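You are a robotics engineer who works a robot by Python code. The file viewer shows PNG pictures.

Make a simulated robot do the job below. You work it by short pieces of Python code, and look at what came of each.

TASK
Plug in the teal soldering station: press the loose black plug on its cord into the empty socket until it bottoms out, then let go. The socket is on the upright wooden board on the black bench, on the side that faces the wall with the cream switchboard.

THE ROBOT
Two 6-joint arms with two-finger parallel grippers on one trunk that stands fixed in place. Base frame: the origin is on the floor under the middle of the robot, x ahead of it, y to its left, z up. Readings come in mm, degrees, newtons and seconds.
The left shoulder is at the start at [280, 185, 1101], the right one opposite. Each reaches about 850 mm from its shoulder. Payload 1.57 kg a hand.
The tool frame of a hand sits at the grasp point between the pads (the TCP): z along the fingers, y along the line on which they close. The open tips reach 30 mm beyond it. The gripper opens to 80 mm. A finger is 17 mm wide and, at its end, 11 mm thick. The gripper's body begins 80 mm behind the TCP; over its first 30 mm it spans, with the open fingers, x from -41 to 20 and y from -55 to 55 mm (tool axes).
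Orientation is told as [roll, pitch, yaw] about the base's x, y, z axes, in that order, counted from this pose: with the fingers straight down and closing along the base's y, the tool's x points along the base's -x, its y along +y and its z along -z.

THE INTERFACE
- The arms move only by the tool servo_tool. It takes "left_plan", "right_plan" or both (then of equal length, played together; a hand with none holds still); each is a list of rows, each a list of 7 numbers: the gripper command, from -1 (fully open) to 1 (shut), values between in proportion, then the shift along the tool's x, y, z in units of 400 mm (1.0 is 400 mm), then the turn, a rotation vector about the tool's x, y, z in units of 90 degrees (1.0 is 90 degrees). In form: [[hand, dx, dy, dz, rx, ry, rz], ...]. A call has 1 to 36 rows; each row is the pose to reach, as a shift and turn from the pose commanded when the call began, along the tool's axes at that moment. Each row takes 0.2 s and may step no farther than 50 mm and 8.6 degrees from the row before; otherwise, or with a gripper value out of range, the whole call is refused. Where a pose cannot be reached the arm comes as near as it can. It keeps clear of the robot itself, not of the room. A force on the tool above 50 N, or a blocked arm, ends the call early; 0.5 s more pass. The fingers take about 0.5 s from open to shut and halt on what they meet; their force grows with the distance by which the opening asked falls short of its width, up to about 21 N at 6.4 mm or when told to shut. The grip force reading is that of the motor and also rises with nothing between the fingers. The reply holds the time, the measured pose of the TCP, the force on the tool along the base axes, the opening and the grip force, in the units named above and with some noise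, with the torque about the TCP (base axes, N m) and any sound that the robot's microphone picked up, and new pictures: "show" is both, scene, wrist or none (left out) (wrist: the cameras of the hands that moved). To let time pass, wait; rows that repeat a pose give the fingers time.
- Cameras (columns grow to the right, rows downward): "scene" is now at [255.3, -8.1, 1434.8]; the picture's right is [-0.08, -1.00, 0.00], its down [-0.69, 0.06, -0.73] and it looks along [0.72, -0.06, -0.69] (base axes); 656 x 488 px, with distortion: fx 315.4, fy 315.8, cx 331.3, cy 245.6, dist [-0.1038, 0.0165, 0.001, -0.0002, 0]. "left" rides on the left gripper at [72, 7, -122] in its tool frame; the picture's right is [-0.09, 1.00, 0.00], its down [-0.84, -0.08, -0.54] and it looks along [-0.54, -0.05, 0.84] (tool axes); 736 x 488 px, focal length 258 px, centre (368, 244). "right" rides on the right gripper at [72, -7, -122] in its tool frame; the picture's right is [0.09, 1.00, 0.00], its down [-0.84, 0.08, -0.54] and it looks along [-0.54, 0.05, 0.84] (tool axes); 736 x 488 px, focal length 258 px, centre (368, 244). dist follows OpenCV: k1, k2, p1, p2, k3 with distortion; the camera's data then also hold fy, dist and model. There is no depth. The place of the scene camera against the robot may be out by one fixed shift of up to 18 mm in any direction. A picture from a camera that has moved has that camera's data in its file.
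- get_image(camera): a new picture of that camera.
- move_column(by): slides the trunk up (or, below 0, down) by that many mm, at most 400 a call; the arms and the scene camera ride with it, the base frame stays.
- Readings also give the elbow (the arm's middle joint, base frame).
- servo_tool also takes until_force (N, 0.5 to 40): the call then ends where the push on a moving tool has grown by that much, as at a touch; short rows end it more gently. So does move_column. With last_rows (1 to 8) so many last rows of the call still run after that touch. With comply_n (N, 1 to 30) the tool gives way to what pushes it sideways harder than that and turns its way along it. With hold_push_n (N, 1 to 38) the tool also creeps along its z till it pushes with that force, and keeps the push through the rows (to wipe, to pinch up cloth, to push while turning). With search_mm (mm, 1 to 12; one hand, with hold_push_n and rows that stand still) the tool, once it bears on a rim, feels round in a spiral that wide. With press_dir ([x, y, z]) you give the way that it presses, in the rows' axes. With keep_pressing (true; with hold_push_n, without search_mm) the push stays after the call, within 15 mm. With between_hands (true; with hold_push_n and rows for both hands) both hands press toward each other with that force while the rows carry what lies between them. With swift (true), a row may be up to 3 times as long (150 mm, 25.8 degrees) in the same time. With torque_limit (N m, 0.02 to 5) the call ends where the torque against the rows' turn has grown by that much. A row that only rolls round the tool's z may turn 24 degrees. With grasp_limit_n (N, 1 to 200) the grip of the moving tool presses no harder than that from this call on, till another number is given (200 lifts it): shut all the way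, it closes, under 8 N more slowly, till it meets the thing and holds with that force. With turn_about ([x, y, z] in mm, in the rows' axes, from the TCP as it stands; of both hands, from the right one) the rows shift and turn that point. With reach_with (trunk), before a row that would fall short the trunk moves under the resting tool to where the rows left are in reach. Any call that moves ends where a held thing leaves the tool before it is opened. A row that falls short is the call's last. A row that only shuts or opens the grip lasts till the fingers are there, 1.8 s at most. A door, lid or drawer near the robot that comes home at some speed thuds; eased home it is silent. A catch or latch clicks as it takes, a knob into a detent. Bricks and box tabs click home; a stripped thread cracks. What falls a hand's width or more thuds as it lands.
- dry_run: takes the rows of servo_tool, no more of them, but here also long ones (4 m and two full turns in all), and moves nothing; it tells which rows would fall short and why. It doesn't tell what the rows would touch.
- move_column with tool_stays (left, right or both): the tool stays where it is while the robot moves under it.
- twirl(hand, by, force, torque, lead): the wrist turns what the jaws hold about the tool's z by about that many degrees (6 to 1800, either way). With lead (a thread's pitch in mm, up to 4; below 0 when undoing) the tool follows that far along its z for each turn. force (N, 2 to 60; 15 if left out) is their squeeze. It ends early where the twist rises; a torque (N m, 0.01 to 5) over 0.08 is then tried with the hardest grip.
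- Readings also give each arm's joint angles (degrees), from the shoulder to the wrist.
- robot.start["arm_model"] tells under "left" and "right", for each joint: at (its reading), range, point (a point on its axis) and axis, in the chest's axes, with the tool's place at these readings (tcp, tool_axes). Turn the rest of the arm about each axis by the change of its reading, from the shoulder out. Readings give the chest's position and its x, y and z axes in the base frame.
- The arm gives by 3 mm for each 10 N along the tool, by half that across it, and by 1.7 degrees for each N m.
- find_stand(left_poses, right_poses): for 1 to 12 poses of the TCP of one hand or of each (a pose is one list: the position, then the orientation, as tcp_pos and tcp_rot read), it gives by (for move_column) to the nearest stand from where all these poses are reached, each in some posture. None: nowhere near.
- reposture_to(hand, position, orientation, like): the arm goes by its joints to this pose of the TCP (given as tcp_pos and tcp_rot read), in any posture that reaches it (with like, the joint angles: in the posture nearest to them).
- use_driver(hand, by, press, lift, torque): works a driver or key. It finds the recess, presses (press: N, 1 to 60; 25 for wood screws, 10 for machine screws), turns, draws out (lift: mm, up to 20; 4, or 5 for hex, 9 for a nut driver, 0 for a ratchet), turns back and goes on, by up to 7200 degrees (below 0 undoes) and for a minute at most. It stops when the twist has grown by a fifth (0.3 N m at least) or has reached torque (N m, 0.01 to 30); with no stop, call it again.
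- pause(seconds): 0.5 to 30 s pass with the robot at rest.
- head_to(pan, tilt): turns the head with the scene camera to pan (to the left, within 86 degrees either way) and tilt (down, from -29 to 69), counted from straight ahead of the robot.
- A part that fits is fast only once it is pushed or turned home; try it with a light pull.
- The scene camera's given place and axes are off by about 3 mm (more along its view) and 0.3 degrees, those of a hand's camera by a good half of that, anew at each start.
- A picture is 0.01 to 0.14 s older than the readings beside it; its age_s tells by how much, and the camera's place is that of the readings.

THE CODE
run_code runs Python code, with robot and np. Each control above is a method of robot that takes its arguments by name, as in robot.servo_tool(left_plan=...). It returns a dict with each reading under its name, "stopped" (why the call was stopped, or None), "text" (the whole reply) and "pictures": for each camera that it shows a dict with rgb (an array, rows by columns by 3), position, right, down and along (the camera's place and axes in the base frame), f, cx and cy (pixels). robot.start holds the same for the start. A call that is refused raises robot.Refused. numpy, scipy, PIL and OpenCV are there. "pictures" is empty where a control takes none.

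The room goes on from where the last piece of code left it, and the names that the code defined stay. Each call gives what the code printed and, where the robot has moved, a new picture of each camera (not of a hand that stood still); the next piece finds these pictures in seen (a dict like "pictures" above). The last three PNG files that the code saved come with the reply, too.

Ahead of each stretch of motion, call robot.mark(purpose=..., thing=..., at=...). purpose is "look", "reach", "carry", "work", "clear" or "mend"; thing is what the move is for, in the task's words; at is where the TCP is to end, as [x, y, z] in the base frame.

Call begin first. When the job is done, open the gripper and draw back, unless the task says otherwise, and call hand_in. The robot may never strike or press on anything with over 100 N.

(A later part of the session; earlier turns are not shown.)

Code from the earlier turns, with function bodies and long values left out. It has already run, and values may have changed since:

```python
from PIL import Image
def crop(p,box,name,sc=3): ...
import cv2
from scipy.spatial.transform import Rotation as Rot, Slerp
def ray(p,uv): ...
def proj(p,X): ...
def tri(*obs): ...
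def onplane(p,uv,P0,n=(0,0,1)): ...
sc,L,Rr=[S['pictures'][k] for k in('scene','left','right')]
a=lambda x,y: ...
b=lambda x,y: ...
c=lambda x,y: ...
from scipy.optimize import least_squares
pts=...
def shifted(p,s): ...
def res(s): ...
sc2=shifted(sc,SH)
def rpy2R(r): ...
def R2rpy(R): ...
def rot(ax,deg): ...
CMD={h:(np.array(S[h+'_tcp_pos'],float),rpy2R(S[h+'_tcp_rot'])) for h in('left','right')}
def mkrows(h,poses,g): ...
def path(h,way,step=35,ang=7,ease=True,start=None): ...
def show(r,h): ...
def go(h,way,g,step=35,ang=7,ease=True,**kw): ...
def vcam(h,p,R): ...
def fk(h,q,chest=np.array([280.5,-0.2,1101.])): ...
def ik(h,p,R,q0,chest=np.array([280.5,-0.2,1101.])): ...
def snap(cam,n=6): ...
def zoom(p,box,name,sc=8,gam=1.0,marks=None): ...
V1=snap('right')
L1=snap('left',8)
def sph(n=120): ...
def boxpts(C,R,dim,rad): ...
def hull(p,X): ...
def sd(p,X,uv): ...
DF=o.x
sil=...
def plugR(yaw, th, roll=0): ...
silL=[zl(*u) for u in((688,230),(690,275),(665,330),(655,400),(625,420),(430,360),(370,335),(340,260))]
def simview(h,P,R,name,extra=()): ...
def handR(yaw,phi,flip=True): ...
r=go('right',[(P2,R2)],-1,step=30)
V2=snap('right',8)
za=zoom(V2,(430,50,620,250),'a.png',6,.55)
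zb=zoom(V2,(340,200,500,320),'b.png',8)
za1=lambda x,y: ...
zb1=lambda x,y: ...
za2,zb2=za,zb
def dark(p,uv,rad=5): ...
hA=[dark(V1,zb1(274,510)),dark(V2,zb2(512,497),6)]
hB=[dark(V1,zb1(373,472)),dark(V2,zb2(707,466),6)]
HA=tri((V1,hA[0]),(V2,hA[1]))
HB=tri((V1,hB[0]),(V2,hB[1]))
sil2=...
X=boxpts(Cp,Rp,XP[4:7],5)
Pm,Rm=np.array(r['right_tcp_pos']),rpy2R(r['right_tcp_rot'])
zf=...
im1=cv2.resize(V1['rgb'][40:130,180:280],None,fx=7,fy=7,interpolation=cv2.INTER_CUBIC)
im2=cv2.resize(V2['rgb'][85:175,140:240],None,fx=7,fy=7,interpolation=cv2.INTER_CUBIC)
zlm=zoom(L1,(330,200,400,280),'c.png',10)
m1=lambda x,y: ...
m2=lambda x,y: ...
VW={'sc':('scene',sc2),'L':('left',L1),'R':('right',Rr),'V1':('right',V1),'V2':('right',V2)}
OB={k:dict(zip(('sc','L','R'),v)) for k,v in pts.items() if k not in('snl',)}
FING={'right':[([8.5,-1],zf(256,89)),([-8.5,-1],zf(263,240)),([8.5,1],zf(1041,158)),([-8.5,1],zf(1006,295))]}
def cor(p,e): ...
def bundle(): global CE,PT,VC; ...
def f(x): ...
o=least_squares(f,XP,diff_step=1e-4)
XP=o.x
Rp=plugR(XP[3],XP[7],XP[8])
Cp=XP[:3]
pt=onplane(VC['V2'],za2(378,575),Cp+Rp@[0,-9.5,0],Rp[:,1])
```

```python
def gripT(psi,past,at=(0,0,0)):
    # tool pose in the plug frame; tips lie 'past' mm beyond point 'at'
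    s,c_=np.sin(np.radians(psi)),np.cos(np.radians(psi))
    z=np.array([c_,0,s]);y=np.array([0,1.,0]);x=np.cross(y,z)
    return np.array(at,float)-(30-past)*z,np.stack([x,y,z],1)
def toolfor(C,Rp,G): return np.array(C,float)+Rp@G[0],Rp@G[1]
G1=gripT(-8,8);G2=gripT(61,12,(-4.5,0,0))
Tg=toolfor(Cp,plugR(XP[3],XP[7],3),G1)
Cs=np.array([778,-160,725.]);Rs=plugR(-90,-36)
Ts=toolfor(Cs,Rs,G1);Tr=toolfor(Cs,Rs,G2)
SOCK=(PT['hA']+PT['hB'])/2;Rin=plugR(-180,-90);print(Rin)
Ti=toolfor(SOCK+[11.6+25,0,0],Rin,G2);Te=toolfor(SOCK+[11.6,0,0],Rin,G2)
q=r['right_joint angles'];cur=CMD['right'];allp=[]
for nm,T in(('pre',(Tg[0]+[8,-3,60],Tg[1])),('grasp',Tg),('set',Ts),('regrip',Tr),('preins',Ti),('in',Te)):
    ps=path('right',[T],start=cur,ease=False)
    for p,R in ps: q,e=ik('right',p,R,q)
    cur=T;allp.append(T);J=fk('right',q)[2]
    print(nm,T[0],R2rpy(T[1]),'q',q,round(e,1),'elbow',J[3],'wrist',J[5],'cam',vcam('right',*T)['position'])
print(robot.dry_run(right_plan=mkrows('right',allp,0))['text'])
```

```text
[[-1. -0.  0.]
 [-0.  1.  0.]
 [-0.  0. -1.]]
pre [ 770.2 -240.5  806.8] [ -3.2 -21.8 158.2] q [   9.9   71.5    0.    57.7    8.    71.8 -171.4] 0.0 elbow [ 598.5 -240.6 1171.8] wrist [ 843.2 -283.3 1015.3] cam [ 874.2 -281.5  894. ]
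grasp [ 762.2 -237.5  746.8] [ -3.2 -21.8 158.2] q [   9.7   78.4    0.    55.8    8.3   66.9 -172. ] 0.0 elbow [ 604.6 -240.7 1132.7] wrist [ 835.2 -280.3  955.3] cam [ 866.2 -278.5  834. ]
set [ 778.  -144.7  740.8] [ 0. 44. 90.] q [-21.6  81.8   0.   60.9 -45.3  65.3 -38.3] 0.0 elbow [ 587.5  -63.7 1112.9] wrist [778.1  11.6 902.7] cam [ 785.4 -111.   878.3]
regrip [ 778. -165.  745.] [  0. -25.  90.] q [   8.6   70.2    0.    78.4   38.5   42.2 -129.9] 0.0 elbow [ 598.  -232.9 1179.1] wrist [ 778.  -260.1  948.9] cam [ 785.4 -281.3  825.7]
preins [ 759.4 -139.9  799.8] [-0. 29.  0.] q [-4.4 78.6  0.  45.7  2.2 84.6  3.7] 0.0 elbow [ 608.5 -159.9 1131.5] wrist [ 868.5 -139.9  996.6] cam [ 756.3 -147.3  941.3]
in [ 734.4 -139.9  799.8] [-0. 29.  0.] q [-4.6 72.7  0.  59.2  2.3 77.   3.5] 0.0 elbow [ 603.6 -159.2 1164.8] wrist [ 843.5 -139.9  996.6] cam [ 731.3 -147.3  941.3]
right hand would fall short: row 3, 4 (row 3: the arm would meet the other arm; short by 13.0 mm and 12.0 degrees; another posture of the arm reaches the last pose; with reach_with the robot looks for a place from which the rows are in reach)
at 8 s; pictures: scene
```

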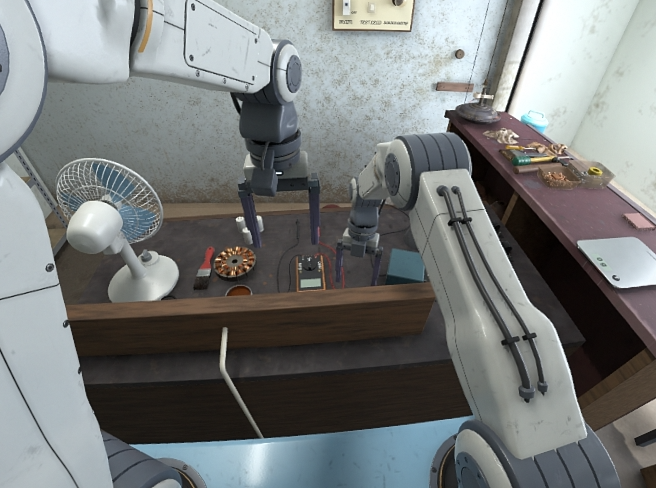

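```python
gw=lambda w:1-w/40
Tg=toolfor(Cp,plugR(-26.5,XP[7],3),G1)
Pp=Tg[0]+[10,-4,58]
print(robot.dry_run(right_plan=mkrows('right',[(Pp,Tg[1]),Tg],0))['text'])
robot.mark(purpose='reach',thing='loose black plug',at=Tg[0].tolist())
r=go('right',[(Pp,Tg[1])],gw(56),step=28)
V3=snap('right',8);V3c=cor(V3,CE['right'])
X=boxpts(Cp,Rp,XP[4:7],4.5)
fm=[proj(V3c,[Tg[0]+Tg[1]@[xx,s*yy,30] for xx,yy in((8.5,28),(-8.5,28),(-8.5,39),(8.5,39),(8.5,28))]) for s in(-1,1)]
za3=zoom(V3,(270,90,470,270),'a.png',6,.55,[hull(V3c,X)[0]]+fm)
```

```text
every row is in reach
stopped None t 9.6
  tcp_pos [769.9, -242.6, 805.7]
  tcp_rot [-3.5, -21.8, 154.7]
  contact_force [0.1, 0.3, 0.3]
  wrist_torque [0.03, -0.02, 0.0]
  width 56.3
  grasp_force 0.0
  joint angles [10.6, 71.4, 0.0, 58.4, 9.3, 70.6, -169.3]
  chest [280.5, -0.2, 1101.0]
at 10 s; pictures: scene, right, a.png
```

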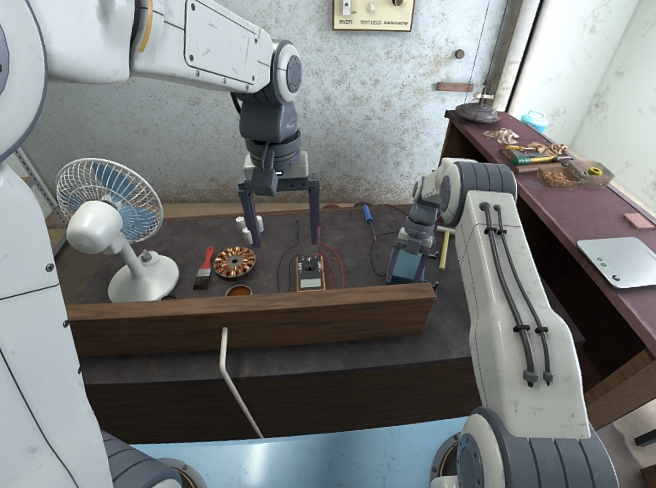

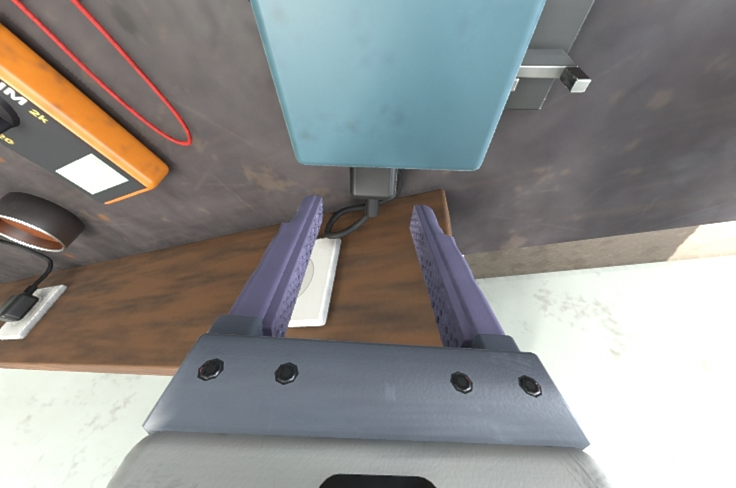

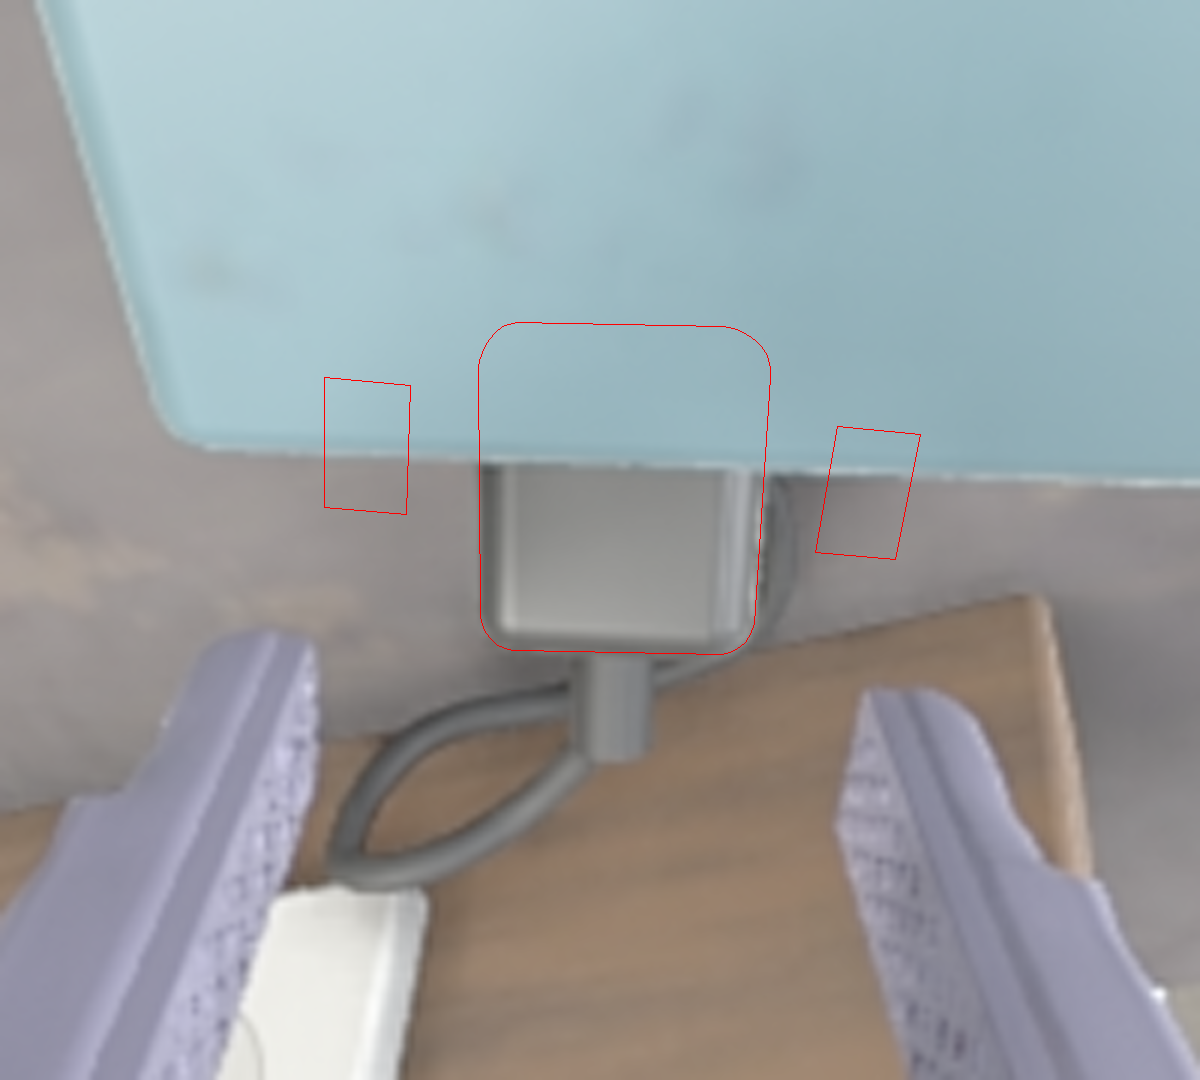

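```python
cv3=np.array([za3(*u) for u in((772,480),(783,520),(782,570),(770,615),(740,648),(700,668),(655,684))])
for u1 in((525,680),(515,720),(500,755),(470,790)):
    best=[]
    for z in np.arange(698,735,1.):
        X=onplane(VC['V1'],za1(*u1),z);u=proj(V3c,X)[0]
        t=np.linspace(0,1,20)[:,None];cc=np.vstack([p*(1-t)+q*t for p,q in zip(cv3,cv3[1:])])
        best.append((round(np.linalg.norm(cc-u,axis=1).min(),1),z,X))
    d,z,X=min(best,key=lambda t:t[0]);print(d,X,'tool',Tg[1].T@(X-Tg[0]))
for u in((300,450),(700,468),(1100,484)):
    X=onplane(V3c,za3(*u),769);print('station edge',X,Tg[1].T@(X-Tg[0]))
for s in(-1,1):print([Tg[0]+Tg[1]@[xx,s*18,30] for xx in(-8.5,8.5)])
```

```text
0.2 [ 717.9 -243.6  706. ] tool [-19.6  26.8  50.4]
0.1 [ 713.7 -241.   708. ] tool [-24.8  26.3  50.3]
0.7 [ 713.2 -236.7  715. ] tool [-29.6  22.3  44.9]
0.8 [ 703.7 -234.   704. ] tool [-34.5  24.7  58.6]
station edge [ 798.7 -220.9  769. ] [ 15.8 -32.7 -28.5]
station edge [ 785.3 -256.3  769. ] [ 18.6   4.9 -31.7]
station edge [ 772.5 -290.6  769. ] [ 21.4  41.3 -34.9]
[array([ 753.5, -212.2,  723.1]), array([ 767.8, -218.9,  716.8])]
[array([ 737.5, -244.3,  721.2]), array([ 751.7, -251.1,  714.9])]
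at 10 s; pictures: none, as the robot has not moved
```

```python
def grip(h,g,n=3,**kw):
    r=robot.servo_tool(**{h+'_plan':[[float(g),0,0,0,0,0,0]]*n},**kw);show(r,h);return r
Tg=(Tg[0]+[0.5,0,0.5],Tg[1])
r=go('right',[Tg],gw(56),step=14,until_force=6)
if not r['stopped']:
    r=grip('right',1)
```

```text
stopped None t 12.7
  tcp_pos [763.8, -239.8, 747.0]
  tcp_rot [-3.5, -21.7, 154.7]
  contact_force [-1.3, 0.4, -0.9]
  wrist_torque [0.0, 0.01, -0.03]
  width 56.3
  grasp_force 0.0
  joint angles [10.4, 78.2, 0.0, 56.1, 9.7, 66.1, -169.9]
  chest [280.5, -0.2, 1101.0]
stopped None t 13.7
  tcp_pos [763.8, -239.9, 746.9]
  tcp_rot [-3.3, -22.0, 154.7]
  contact_force [-0.2, 1.3, 1.7]
  wrist_torque [0.0, 0.04, 0.01]
  width 35.3
  grasp_force 21.2
  joint angles [10.4, 78.6, 0.0, 55.2, 9.5, 66.9, -169.7]
  chest [280.5, -0.2, 1101.0]
at 14 s; pictures: scene, right
```

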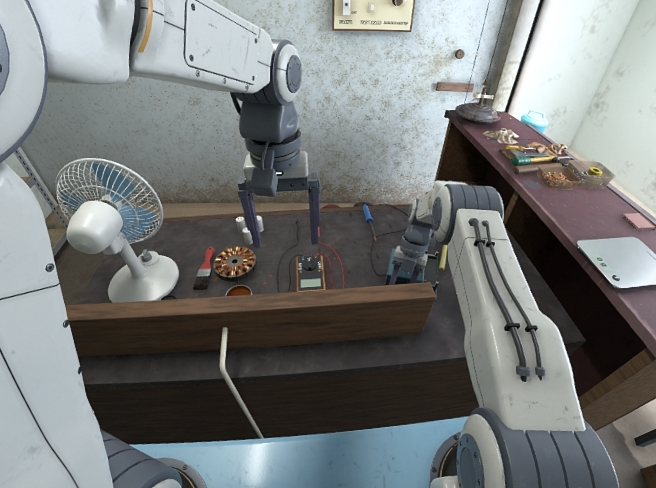

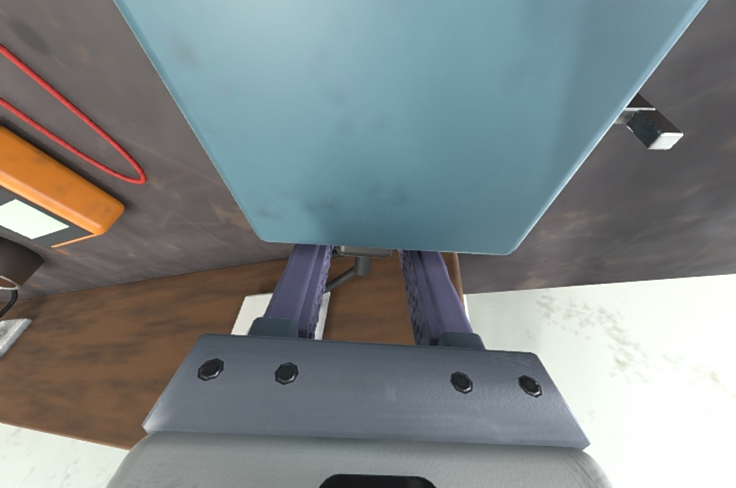

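```python
def gridbox(lo,hi,d=6): return np.stack(np.meshgrid(*[np.linspace(l,h,int((h-l)/d)+2) for l,h in zip(lo,hi)]),-1).reshape(-1,3)
def handpts(w):
    return {'fing':np.vstack([gridbox((-8.5,w/2,-80),(8.5,w/2+13,30)),gridbox((-8.5,-w/2-13,-80),(8.5,-w/2,30))]),
     'body':np.vstack([gridbox((-41,-55,-140),(20,55,-80)),gridbox((-42,-42,-250),(42,42,-140))]),'cam':gridbox((40,-30,-160),(100,16,-105))}
OBS={'board':(np.array([677.5,200,779]),np.eye(3),np.array([21,479,79])),'sock':(np.array([704,-140,784.]),np.eye(3),np.array([6,42,42])),
 'stat':(np.array([842,-275,735.]),rot((0,0,1),-21),np.array([54,50,36])),'meter':(np.array([875,0,722.]),np.eye(3),np.array([85,43,23]))}
def clear(ps,w,extra=None):
    H=handpts(w)
    if extra is not None:H['plug']=extra
    out={}
    for i,(p,R) in enumerate(ps):
        for hk,Q in H.items():
            W=p+Q@R.T
            for ok,(C,Ro,hf) in OBS.items():
                d=np.abs((W-C)@Ro)-hf;d=(np.linalg.norm(np.maximum(d,0),axis=1)+np.minimum(d.max(1),0)).min()
                if d<out.get((hk,ok),(40,))[0]:out[(hk,ok)]=(round(float(d),1),i)
    print(out)
def plugpts(G):
    Q=np.vstack([gridbox((-12,-18,-20),(12,18,20)),gridbox((12,-12,-2),(31,12,2)),gridbox((-5,-5,20),(5,5,35))])
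    return (Q-G[0])@G[1]
Cs=np.array([780,-158,725.])
way=[toolfor([760,-230,756],plugR(-30,27,2),G1),toolfor([774,-190,766],plugR(-58,3),G1),toolfor(Cs+[0,0,20],plugR(-90,-36),G1)]
ps=path('right',way,step=18,ang=6);print(len(ps))
clear(ps,36,plugpts(G1))
ps2=[toolfor(Cs,Rs,gripT(s,8)) for s in np.linspace(-8,61,8)];clear(ps2,46)
n=len(ps);pl0,Rl0=CMD['left'];sm=lambda t:np.clip(t,0,1)**2*(3-2*np.clip(t,0,1))
pls=[(pl0+np.array([-20,130,0])*sm((i+1)/10),Rl0) for i in range(n)]
print(robot.dry_run(right_plan=mkrows('right',ps+ps2,1),left_plan=mkrows('left',pls+pls[-1:]*8,-1))['text'])
```

```text
19
{('fing', 'board'): (34.3, 0), ('fing', 'stat'): (14.1, 0), ('body', 'board'): (3.5, 10), ('plug', 'board'): (26.1, 0), ('plug', 'sock'): (30.5, 5), ('plug', 'stat'): (10.0, 4), ('fing', 'sock'): (30.2, 10), ('body', 'sock'): (4.2, 14)}
{('fing', 'sock'): (34.0, 0), ('fing', 'stat'): (18.5, 7), ('body', 'board'): (26.5, 0), ('body', 'sock'): (15.0, 0), ('body', 'meter'): (28.9, 0), ('body', 'stat'): (38.0, 7), ('cam', 'stat'): (26.8, 7)}
every row is in reach
at 14 s; pictures: scene
```

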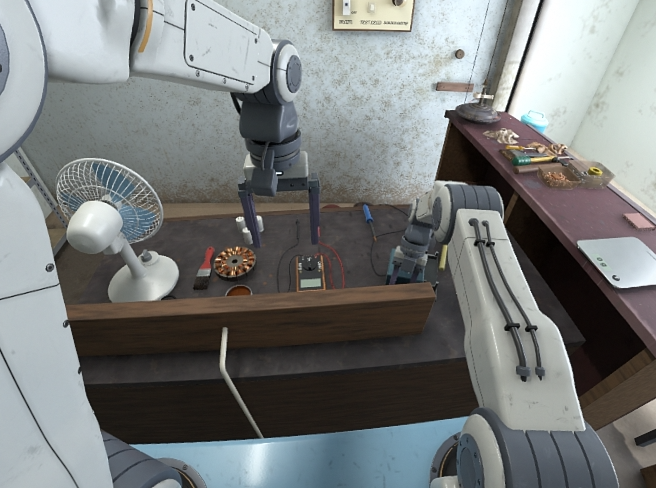

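```python
Cs=np.array([780,-156,725.]);Rs=plugR(-96,-36)
way=[toolfor([759,-228,756],plugR(-36,28,2),G1),toolfor([772,-188,768],plugR(-72,14),G1),toolfor([780,-166,762],plugR(-92,-10),G1),toolfor(Cs+[0,0,20],Rs,G1)]
ps=path('right',way,step=18,ang=6.5);print(len(ps))
clear(ps,36,plugpts(G1))
ps2=[toolfor(Cs,Rs,gripT(s,8)) for s in np.linspace(-8,61,8)];clear(ps2,46)
n=len(ps);pls=[(pl0+np.array([-20,130,0])*sm((i+1)/12),Rl0) for i in range(n)]
print(robot.dry_run(right_plan=mkrows('right',ps+ps2,1),left_plan=mkrows('left',pls+pls[-1:]*8,-1))['text'])
```

```text
19
{('fing', 'board'): (33.6, 0), ('fing', 'stat'): (13.8, 0), ('body', 'board'): (18.9, 9), ('plug', 'board'): (26.1, 0), ('plug', 'sock'): (29.9, 4), ('plug', 'stat'): (11.4, 4), ('fing', 'sock'): (30.5, 8), ('body', 'sock'): (22.5, 18)}
{('fing', 'sock'): (30.9, 7), ('fing', 'stat'): (17.1, 7), ('body', 'board'): (18.0, 7), ('body', 'sock'): (12.1, 7), ('body', 'meter'): (28.1, 0), ('body', 'stat'): (38.0, 7), ('cam', 'stat'): (26.8, 7)}
every row is in reach
at 14 s; pictures: scene
```

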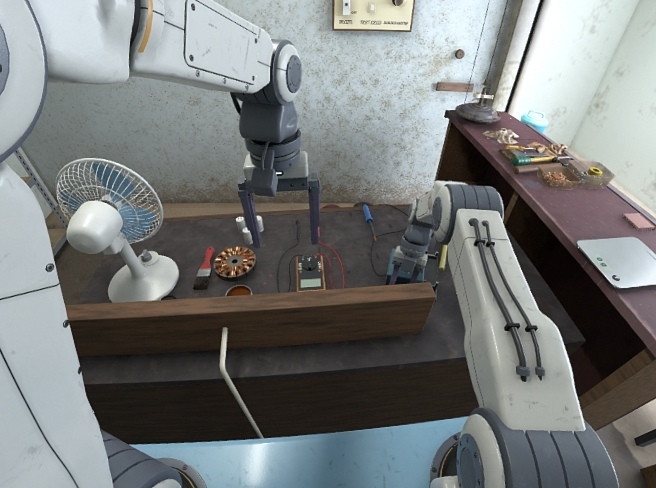

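```python
Cs=np.array([783,-155,725.]);Rs=plugR(-93,-36)
way=[toolfor([759,-228,756],plugR(-36,28,2),G1),toolfor([773,-188,768],plugR(-72,14),G1),toolfor([782,-166,762],plugR(-90,-10),G1),toolfor(Cs+[0,0,20],Rs,G1)]
ps=path('right',way,step=18,ang=6.5);clear(ps,36,plugpts(G1))
n=len(ps);pls=[(pl0+np.array([-20,130,0])*sm((i+1)/12),Rl0) for i in range(n)]
robot.mark(purpose='carry',thing='loose black plug',at=toolfor(Cs,Rs,G1)[0].tolist())
r=robot.servo_tool(right_plan=mkrows('right',ps,1),left_plan=mkrows('left',pls,-1));show(r,'right')
CMD['right']=ps[-1];CMD['left']=pls[-1]
V4=snap('right',8);V4c=cor(V4,CE['right'])
def meas(r,h='right'): return np.array(r[h+'_tcp_pos'],float),rpy2R(r[h+'_tcp_rot'])
def plugfrom(T,G):
    Rp=T[1]@G[1].T;return T[0]-Rp@G[0],Rp
C4,R4=plugfrom(meas(r),G1)
def plugmarks(v,C,R,dim=None):
    return [hull(v,boxpts(C,R,XP[4:7] if dim is None else dim,4.5))[0]]+[proj(v,[C+R@[11.6,s,0],C+R@[30.6,s,0]]) for s in(-9.5,9.5)]+[proj(v,[C+R@[-1,0,19],C+R@[-1,0,34.4]])]
za4=zoom(V4,(270,140,470,320),'a.png',6,.55,plugmarks(V4c,C4,R4))
```

```text
{('fing', 'board'): (33.6, 1), ('fing', 'stat'): (13.9, 0), ('body', 'board'): (19.6, 10), ('plug', 'board'): (26.1, 0), ('plug', 'sock'): (30.1, 4), ('plug', 'stat'): (11.1, 4), ('fing', 'sock'): (31.4, 8), ('body', 'sock'): (22.0, 16)}
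stopped None t 18.1
  tcp_pos [784.3, -140.5, 760.4]
  tcp_rot [0.1, 43.8, 87.0]
  contact_force [-0.6, -0.6, 1.1]
  wrist_torque [0.0, 0.01, -0.02]
  width 35.1
  grasp_force 20.4
  joint angles [-21.3, 81.1, 0.0, 57.2, -42.2, 69.6, -40.3]
  chest [280.5, -0.2, 1101.1]
at 18 s; pictures: scene, right, left, a.png
```

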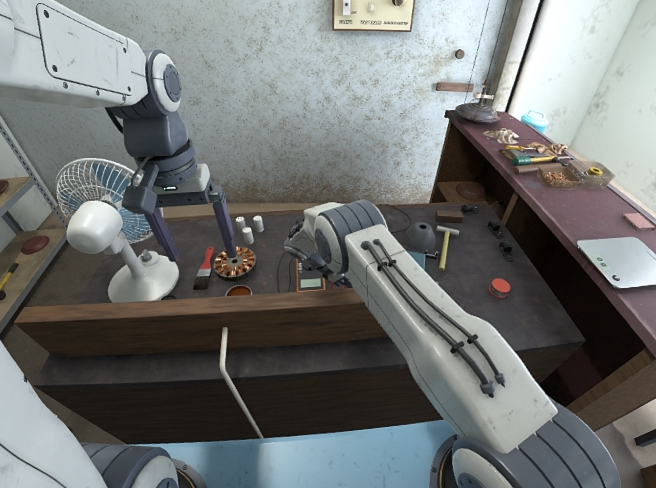

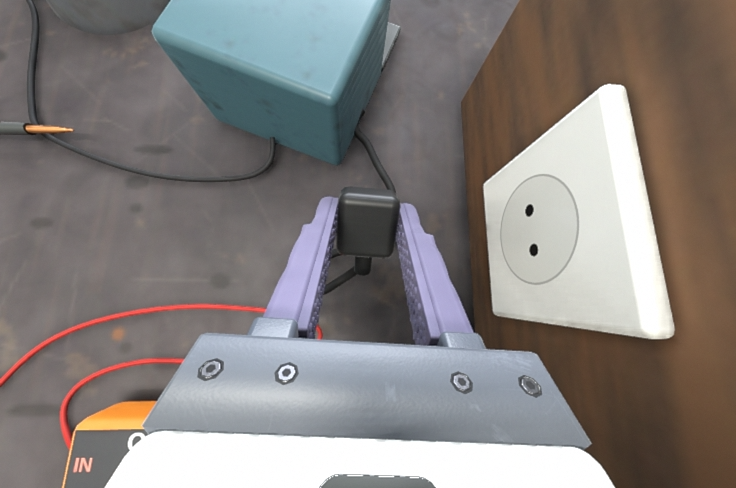

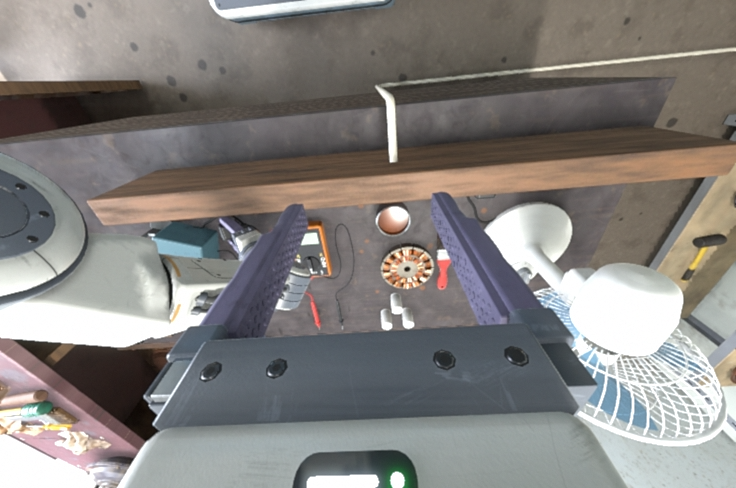

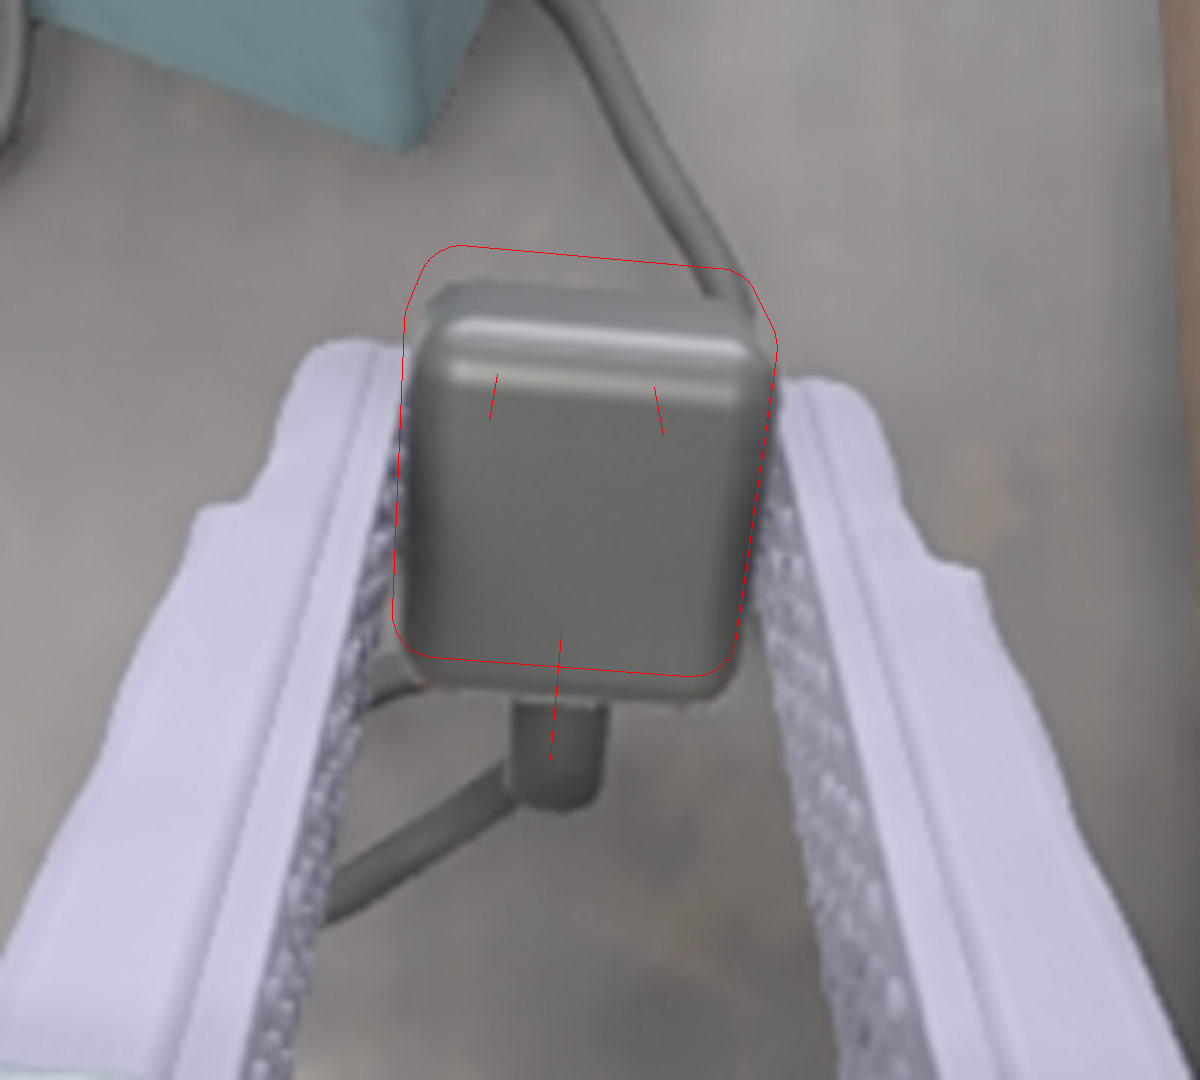

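```python
VW['V4']=('right',V4);OB['hA']['V4']=dark(V4,(534,250),8);OB['hB']['V4']=dark(V4,(529,210),8)
bundle();V4c=VC['V4']
sil4=[za4(*u) for u in((470,281),(560,287),(680,296),(735,303),(775,362),(768,470),(755,570),(742,660),(700,706),(630,703),(480,692),(425,682),(398,630),(400,520),(406,400),(412,345),(432,303))]
T4=meas(r)
def f(x):
    G=gripT(x[0],x[1],(0,0,x[2]));C,R=plugfrom(T4,G)
    return np.r_[sd(V4c,boxpts(C,R,[x[3],36,x[4]],4.5),sil4),(x[0]+8)/8,(x[3]-23.3)/3,(x[4]-38.8)/3,(x[1]-8)/5]
o=least_squares(f,[-8,8,.1,23.3,38.8],diff_step=1e-3);print(o.x,o.cost)
G1m=gripT(o.x[0],o.x[1],(0,0,o.x[2]));C4,R4=plugfrom(T4,G1m);print(C4)
feet=[C4+R4@v for v in([29,9.5,0],[29,-9.5,0],[3.5,0,34.4])];print(feet)
for u in((570,0),(650,160),(730,300),(420,670),(370,690)):print('cord',onplane(V4c,za4(*u),703))
print('exit',onplane(V4c,(357,133),706))
zoom(V4,(270,100,470,320),'a.png',5,.55,plugmarks(V4c,C4,R4)+[proj(V4c,[p[0],p[1],700]) for p in feet])
```

```text
cost 27.18999461341278 167 [ 0.3  -1.17]
{'scene': array([-0.31, -1.56,  4.06, -0.25,  0.11,  0.22]), 'left': array([-0.38, -0.43, -0.78,  0.05,  0.03, -0.31]), 'right': array([ 1.1 , -1.44,  3.18,  0.19,  0.11,  0.01])}
{'sc': array([-0.  , -0.  ,  0.01, -0.02,  0.01,  0.01]), 'L': array([-0.03, -0.03, -0.02,  0.01,  0.  , -0.04]), 'R': array([ 0.21, -0.04, -0.01,  0.02,  0.03, -0.01]), 'V1': array([ 0.47,  0.06, -0.14, -0.  ,  0.07,  0.08]), 'V2': array([-0.22,  0.09,  0.11, -0.01, -0.04, -0.07]), 'V4': array([-0.24, -0.01,  0.15, -0.  , -0.03, -0.  ])}
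btn [ 655.9 -278.5  857.6] [0.3, 0.3, 0.2, 0.5, 0.3]
btf [ 697.8 -277.8  857.4] [0.2, 0.5, 0.8, 0.4, 0.3]
bbn [ 656.3 -278.6  698.5] [0.7, 0.5, 0.2]
snr [ 773.4 -302.3  769.5] [0.4, 0.3, 0.3]
sfr [ 873.  -338.9  770.8] [0.5, 0.7, 0.2]
cable [651.7 200.8 799. ] [0.6, 0.3, 0.1]
bbf [ 696.1 -279.6  696.7] [0.1, 0.0]
hA [ 708.4 -130.1  783.5] [0.0, 0.0, 0.0]
hB [ 708.4 -149.2  783.5] [0.0, 0.0, 0.0]
pl [709.7 -98.8 745.3] [0.1, 0.1]
d1 [841.3  28.4 731.6] [0.1, 0.2, 0.2, 1.1]
d2 [841.5 -28.3 731.5] [0.3, 0.2, 0.3, 0.5]
d3 [812.7 -27.6 730.3] [0.1, 0.2, 0.6, 0.2]
d4 [812.6  29.5 730.3] [0.2, 0.1, 0.2, 0.6]
spot [865.3 132.5 701.7] [0.2, 0.2]
[-8.7  5.4 -4.9 24.4 38.9] 4.066081277348428
[ 783.6 -153.6  739.8]
[array([ 773.2, -169.7,  716.1]), array([ 792.1, -170.7,  716.1]), array([ 784.9, -127.5,  717.2])]
cord [ 783.6 -234.4  703. ]
cord [ 772.4 -211.1  703. ]
cord [ 761.6 -191.4  703. ]
cord [ 801.  -140.5  703. ]
cord [ 807.1 -137.8  703. ]
exit [ 790.  -237.9  706. ]
at 18 s; pictures: a.png
```

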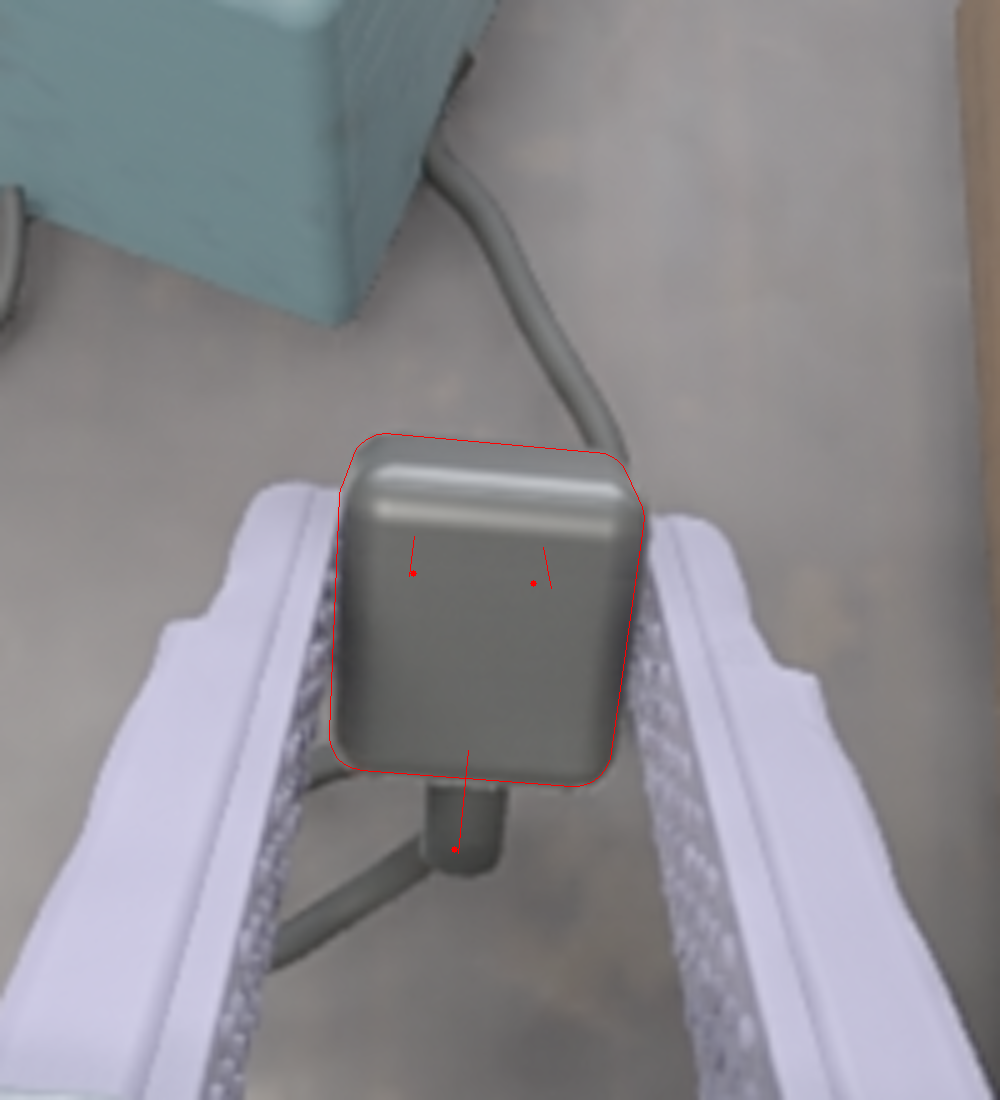

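```python
r=go('right',[(CMD['right'][0]+[0,0,-21],CMD['right'][1])],1,step=2.5,ease=False,until_force=2.5)
print(r['text'])
T5=meas(r);C5,R5=plugfrom(T5,G1m);print(C5,[C5+R5@v for v in([29,9.5,0],[11.6,0,19.5],[3.5,0,34.4])])
```

```text
stopped stopped in row 8 (right hand): the force on the tool changed by as much as was asked; the commanded pose now lies on the row's line, as far along as the tool got t 20.2
  tcp_pos [785.2, -140.0, 748.1]
  tcp_rot [0.1, 43.7, 86.8]
  contact_force [-0.5, 0.4, 1.6]
  wrist_torque [-0.03, -0.01, -0.07]
  width 5.3
  grasp_force 20.4
  joint angles [-21.4, 83.4, 0.0, 54.6, -42.1, 69.9, -40.4]
  chest [280.5, -0.2, 1101.0]
time_s: 20.2
left_tcp_pos: [607.5, 161.5, 1106.1]
left_tcp_rot: [0.0, -0.1, 0.0]
left_contact_force: [-0.4, -1.1, -0.2]
left_wrist_torque: [0.02, -0.02, -0.02]
left_width: 79.8
left_grasp_force: 0.1
left_joint angles: [-4.0, 2.6, 0.0, 113.4, 0.0, 64.0, 4.0]
left_elbow: [328.5, 180.0, 1429.5]
right_tcp_pos: [785.2, -140.0, 748.1]
right_tcp_rot: [0.1, 43.7, 86.8]
right_contact_force: [-0.5, 0.4, 1.6]
right_wrist_torque: [-0.03, -0.01, -0.07]
right_width: 5.3
right_grasp_force: 20.4
right_joint angles: [-21.4, 83.4, 0.0, 54.6, -42.1, 69.9, -40.4]
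right_elbow: [586.2, -64.1, 1102.4]
right joints allow a turn about the tool's z of: [210.0, -130.0]
trunk travel left (down, up): [-696.0, 294.0]
chest position: [280.5, -0.2, 1101.0]
chest axes: [[1.0, 0.0, 0.0], [0.0, 1.0, 0.0], [0.0, 0.0, 1.0]]
head pan, tilt: [-4.8, 43.5]
stopped in row 8 (right hand): the force on the tool changed by as much as was asked; the commanded pose now lies on the row's line, as far along as the tool got
[ 784.4 -153.   727.5] [array([ 774. , -169.1,  703.8]), array([ 784.9, -143.7,  706.8]), array([ 785.9, -126.9,  704.9])]
at 20 s; pictures: scene, right
```

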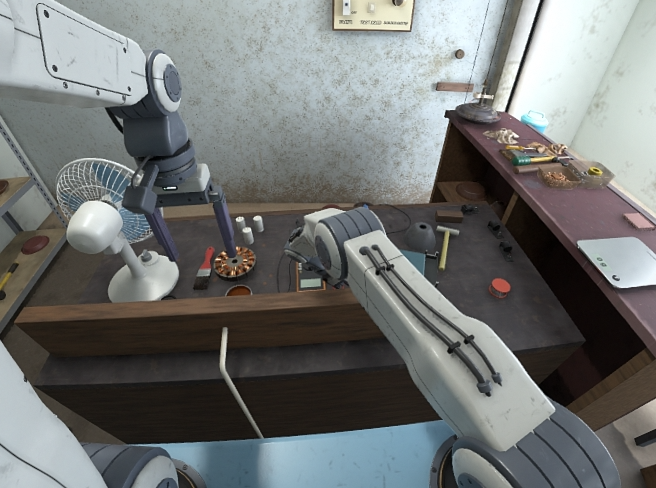

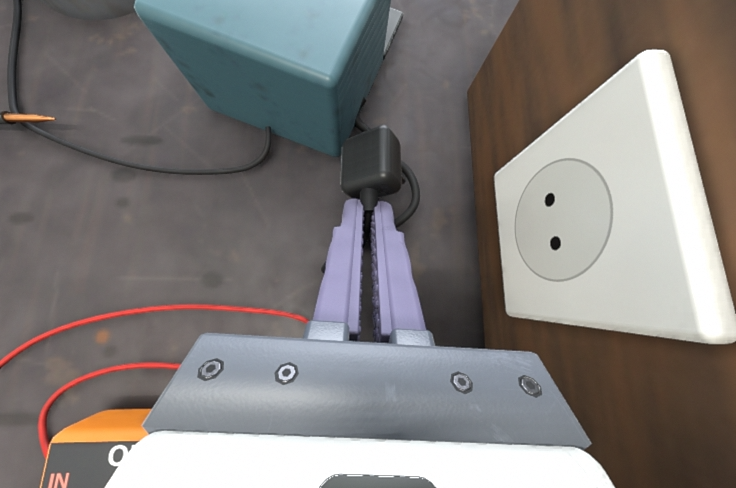

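```python
V5=snap('right',8);V5c=cor(V5,CE['right'])
za5=zoom(V5,(300,100,450,290),'a.png',7,.5)
L5=snap('left',8);L5c=cor(L5,CE['left'])
zl5=zoom(L5,(170,195,270,265),'b.png',11,.5)
```

```text
at 20 s; pictures: a.png, b.png
```

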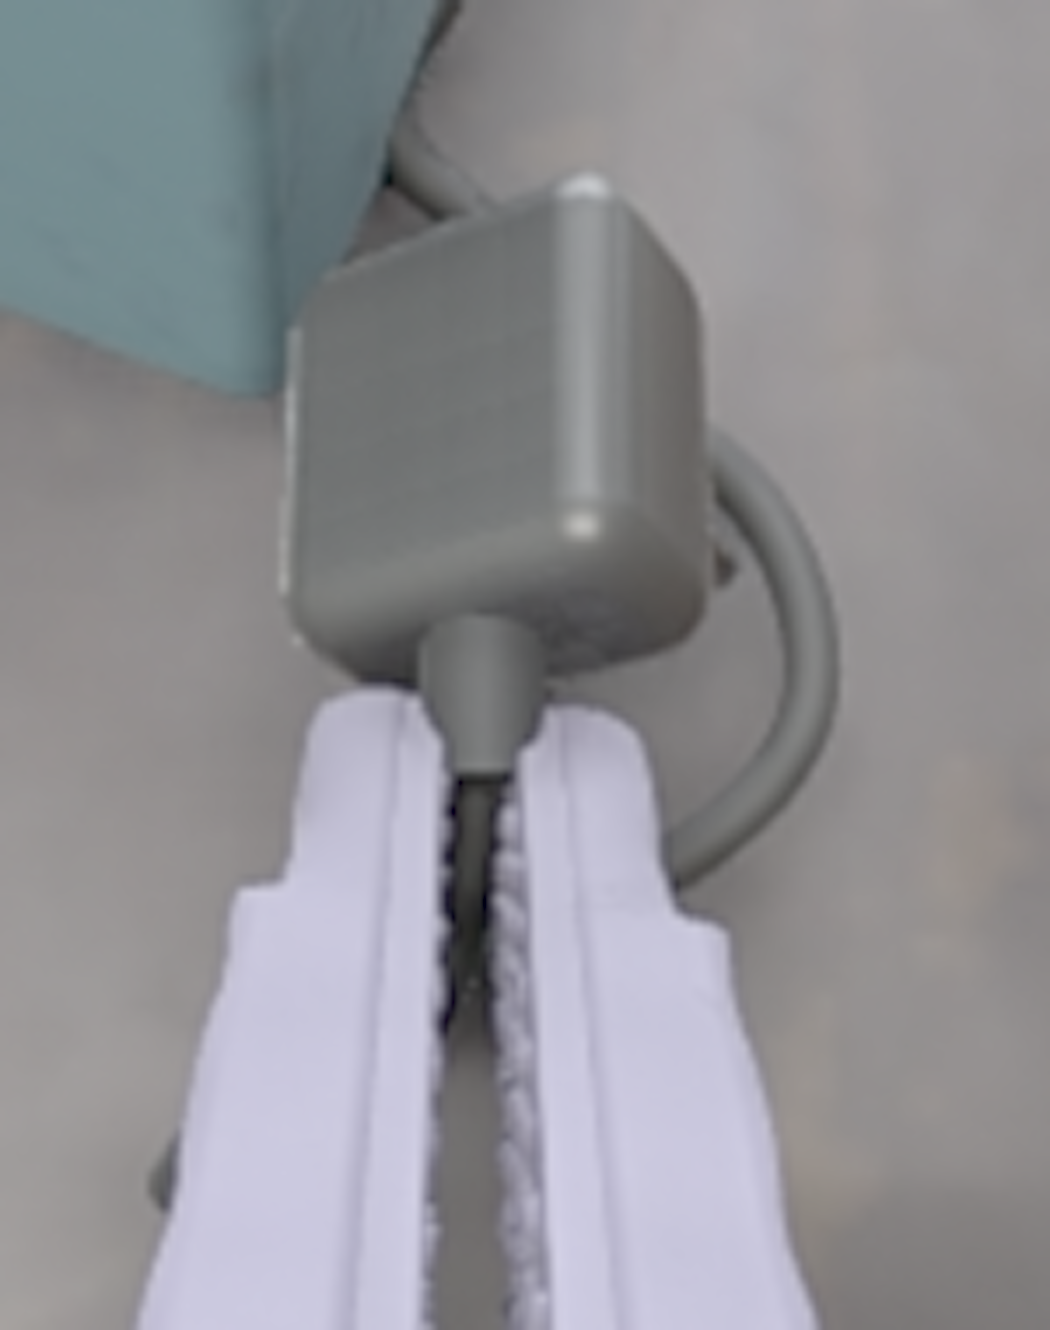

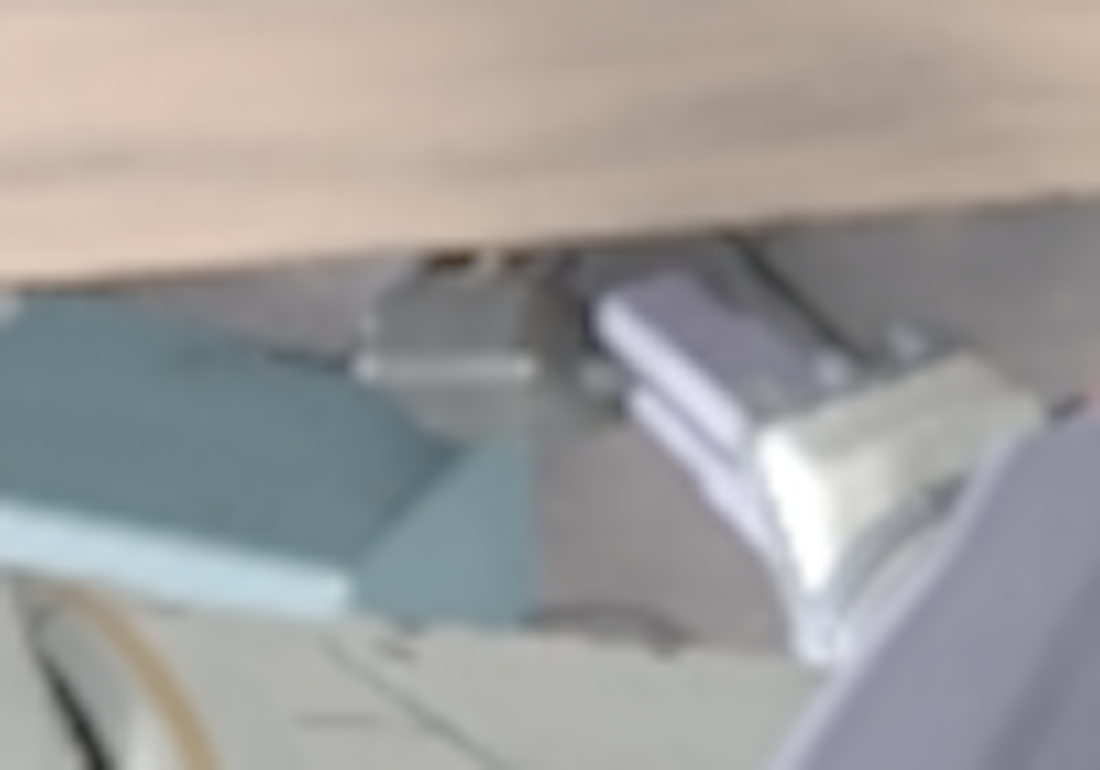

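```python
sil5=[za5(*u) for u in((583,171),(622,188),(690,280),(706,400),(714,560),(695,635),(620,665),(560,680),(350,680),(295,635),(279,570),(284,420),(292,320),(325,275),(420,232),(520,194))]
silL5=[zl5(*u) for u in((358,370),(365,310),(400,270),(450,388),(530,385))]
def plugR2(yaw,th,rc): return plugR(yaw,th)@rot((0,0,1),rc)
DIM=np.array([24,36,39.])
for rc0 in(-30,30):
  def f(x):
    R=plugR2(*x[3:6]);X=boxpts(x[:3],R,DIM,4.5)
    return np.r_[sd(V5c,X,sil5),sd(L5c,X,silL5)*.7,proj(V5c,x[:3]+R@[-1,0,34.4])[0]-za5(482,770),.5*(proj(V5c,x[:3]+R@[-10.5,16.5,17])[0]-za5(581,526))]
  o=least_squares(f,[780,-190,730,-93,1,rc0],diff_step=1e-4);print(o.x,o.cost)
X5=o.x;C5=X5[:3];R5=plugR2(*X5[3:6]);print(np.round(R5,2).tolist())
print('lowest',boxpts(C5,R5,DIM,4.5)[:,2].min(),[C5+R5@v for v in([31,9.5,0],[31,-9.5,0],[-1,0,34.4])])
print('tips',[T5[0]+T5[1]@v for v in([8.5,0,29],[-8.5,0,29])])
print('station',onplane(V4c,za4(400,153),700),onplane(V5c,za5(255,397),700),onplane(VC['V2'],za2(347,125),700))
zoom(V5,(300,100,450,290),'a.png',7,.5,plugmarks(V5c,C5,R5,DIM))
zoom(L5,(170,195,270,265),'b.png',11,.5,plugmarks(L5c,C5,R5,DIM))
```

```text
[ 779.6 -194.2  726.1  -91.3    6.3   35.8] 14.081678180854773
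[ 779.6 -194.2  726.1  -91.3    6.3   35.8] 14.081678181477534
[[-0.58, -0.81, 0.02], [0.1, -0.05, 0.99], [-0.81, 0.58, 0.11]]
lowest 706.0546383383252 [array([ 753.8, -191.4,  706.6]), array([ 769.2, -190.6,  695.6]), array([ 780.9, -160.1,  730.6])]
tips [array([ 783.7, -166.1,  733. ]), array([ 784.4, -153.9,  721.3])]
station [ 806.3 -212.   700. ] [ 804.4 -214.1  700. ] [ 803. -212.  700.]
at 20 s; pictures: a.png, b.png
```

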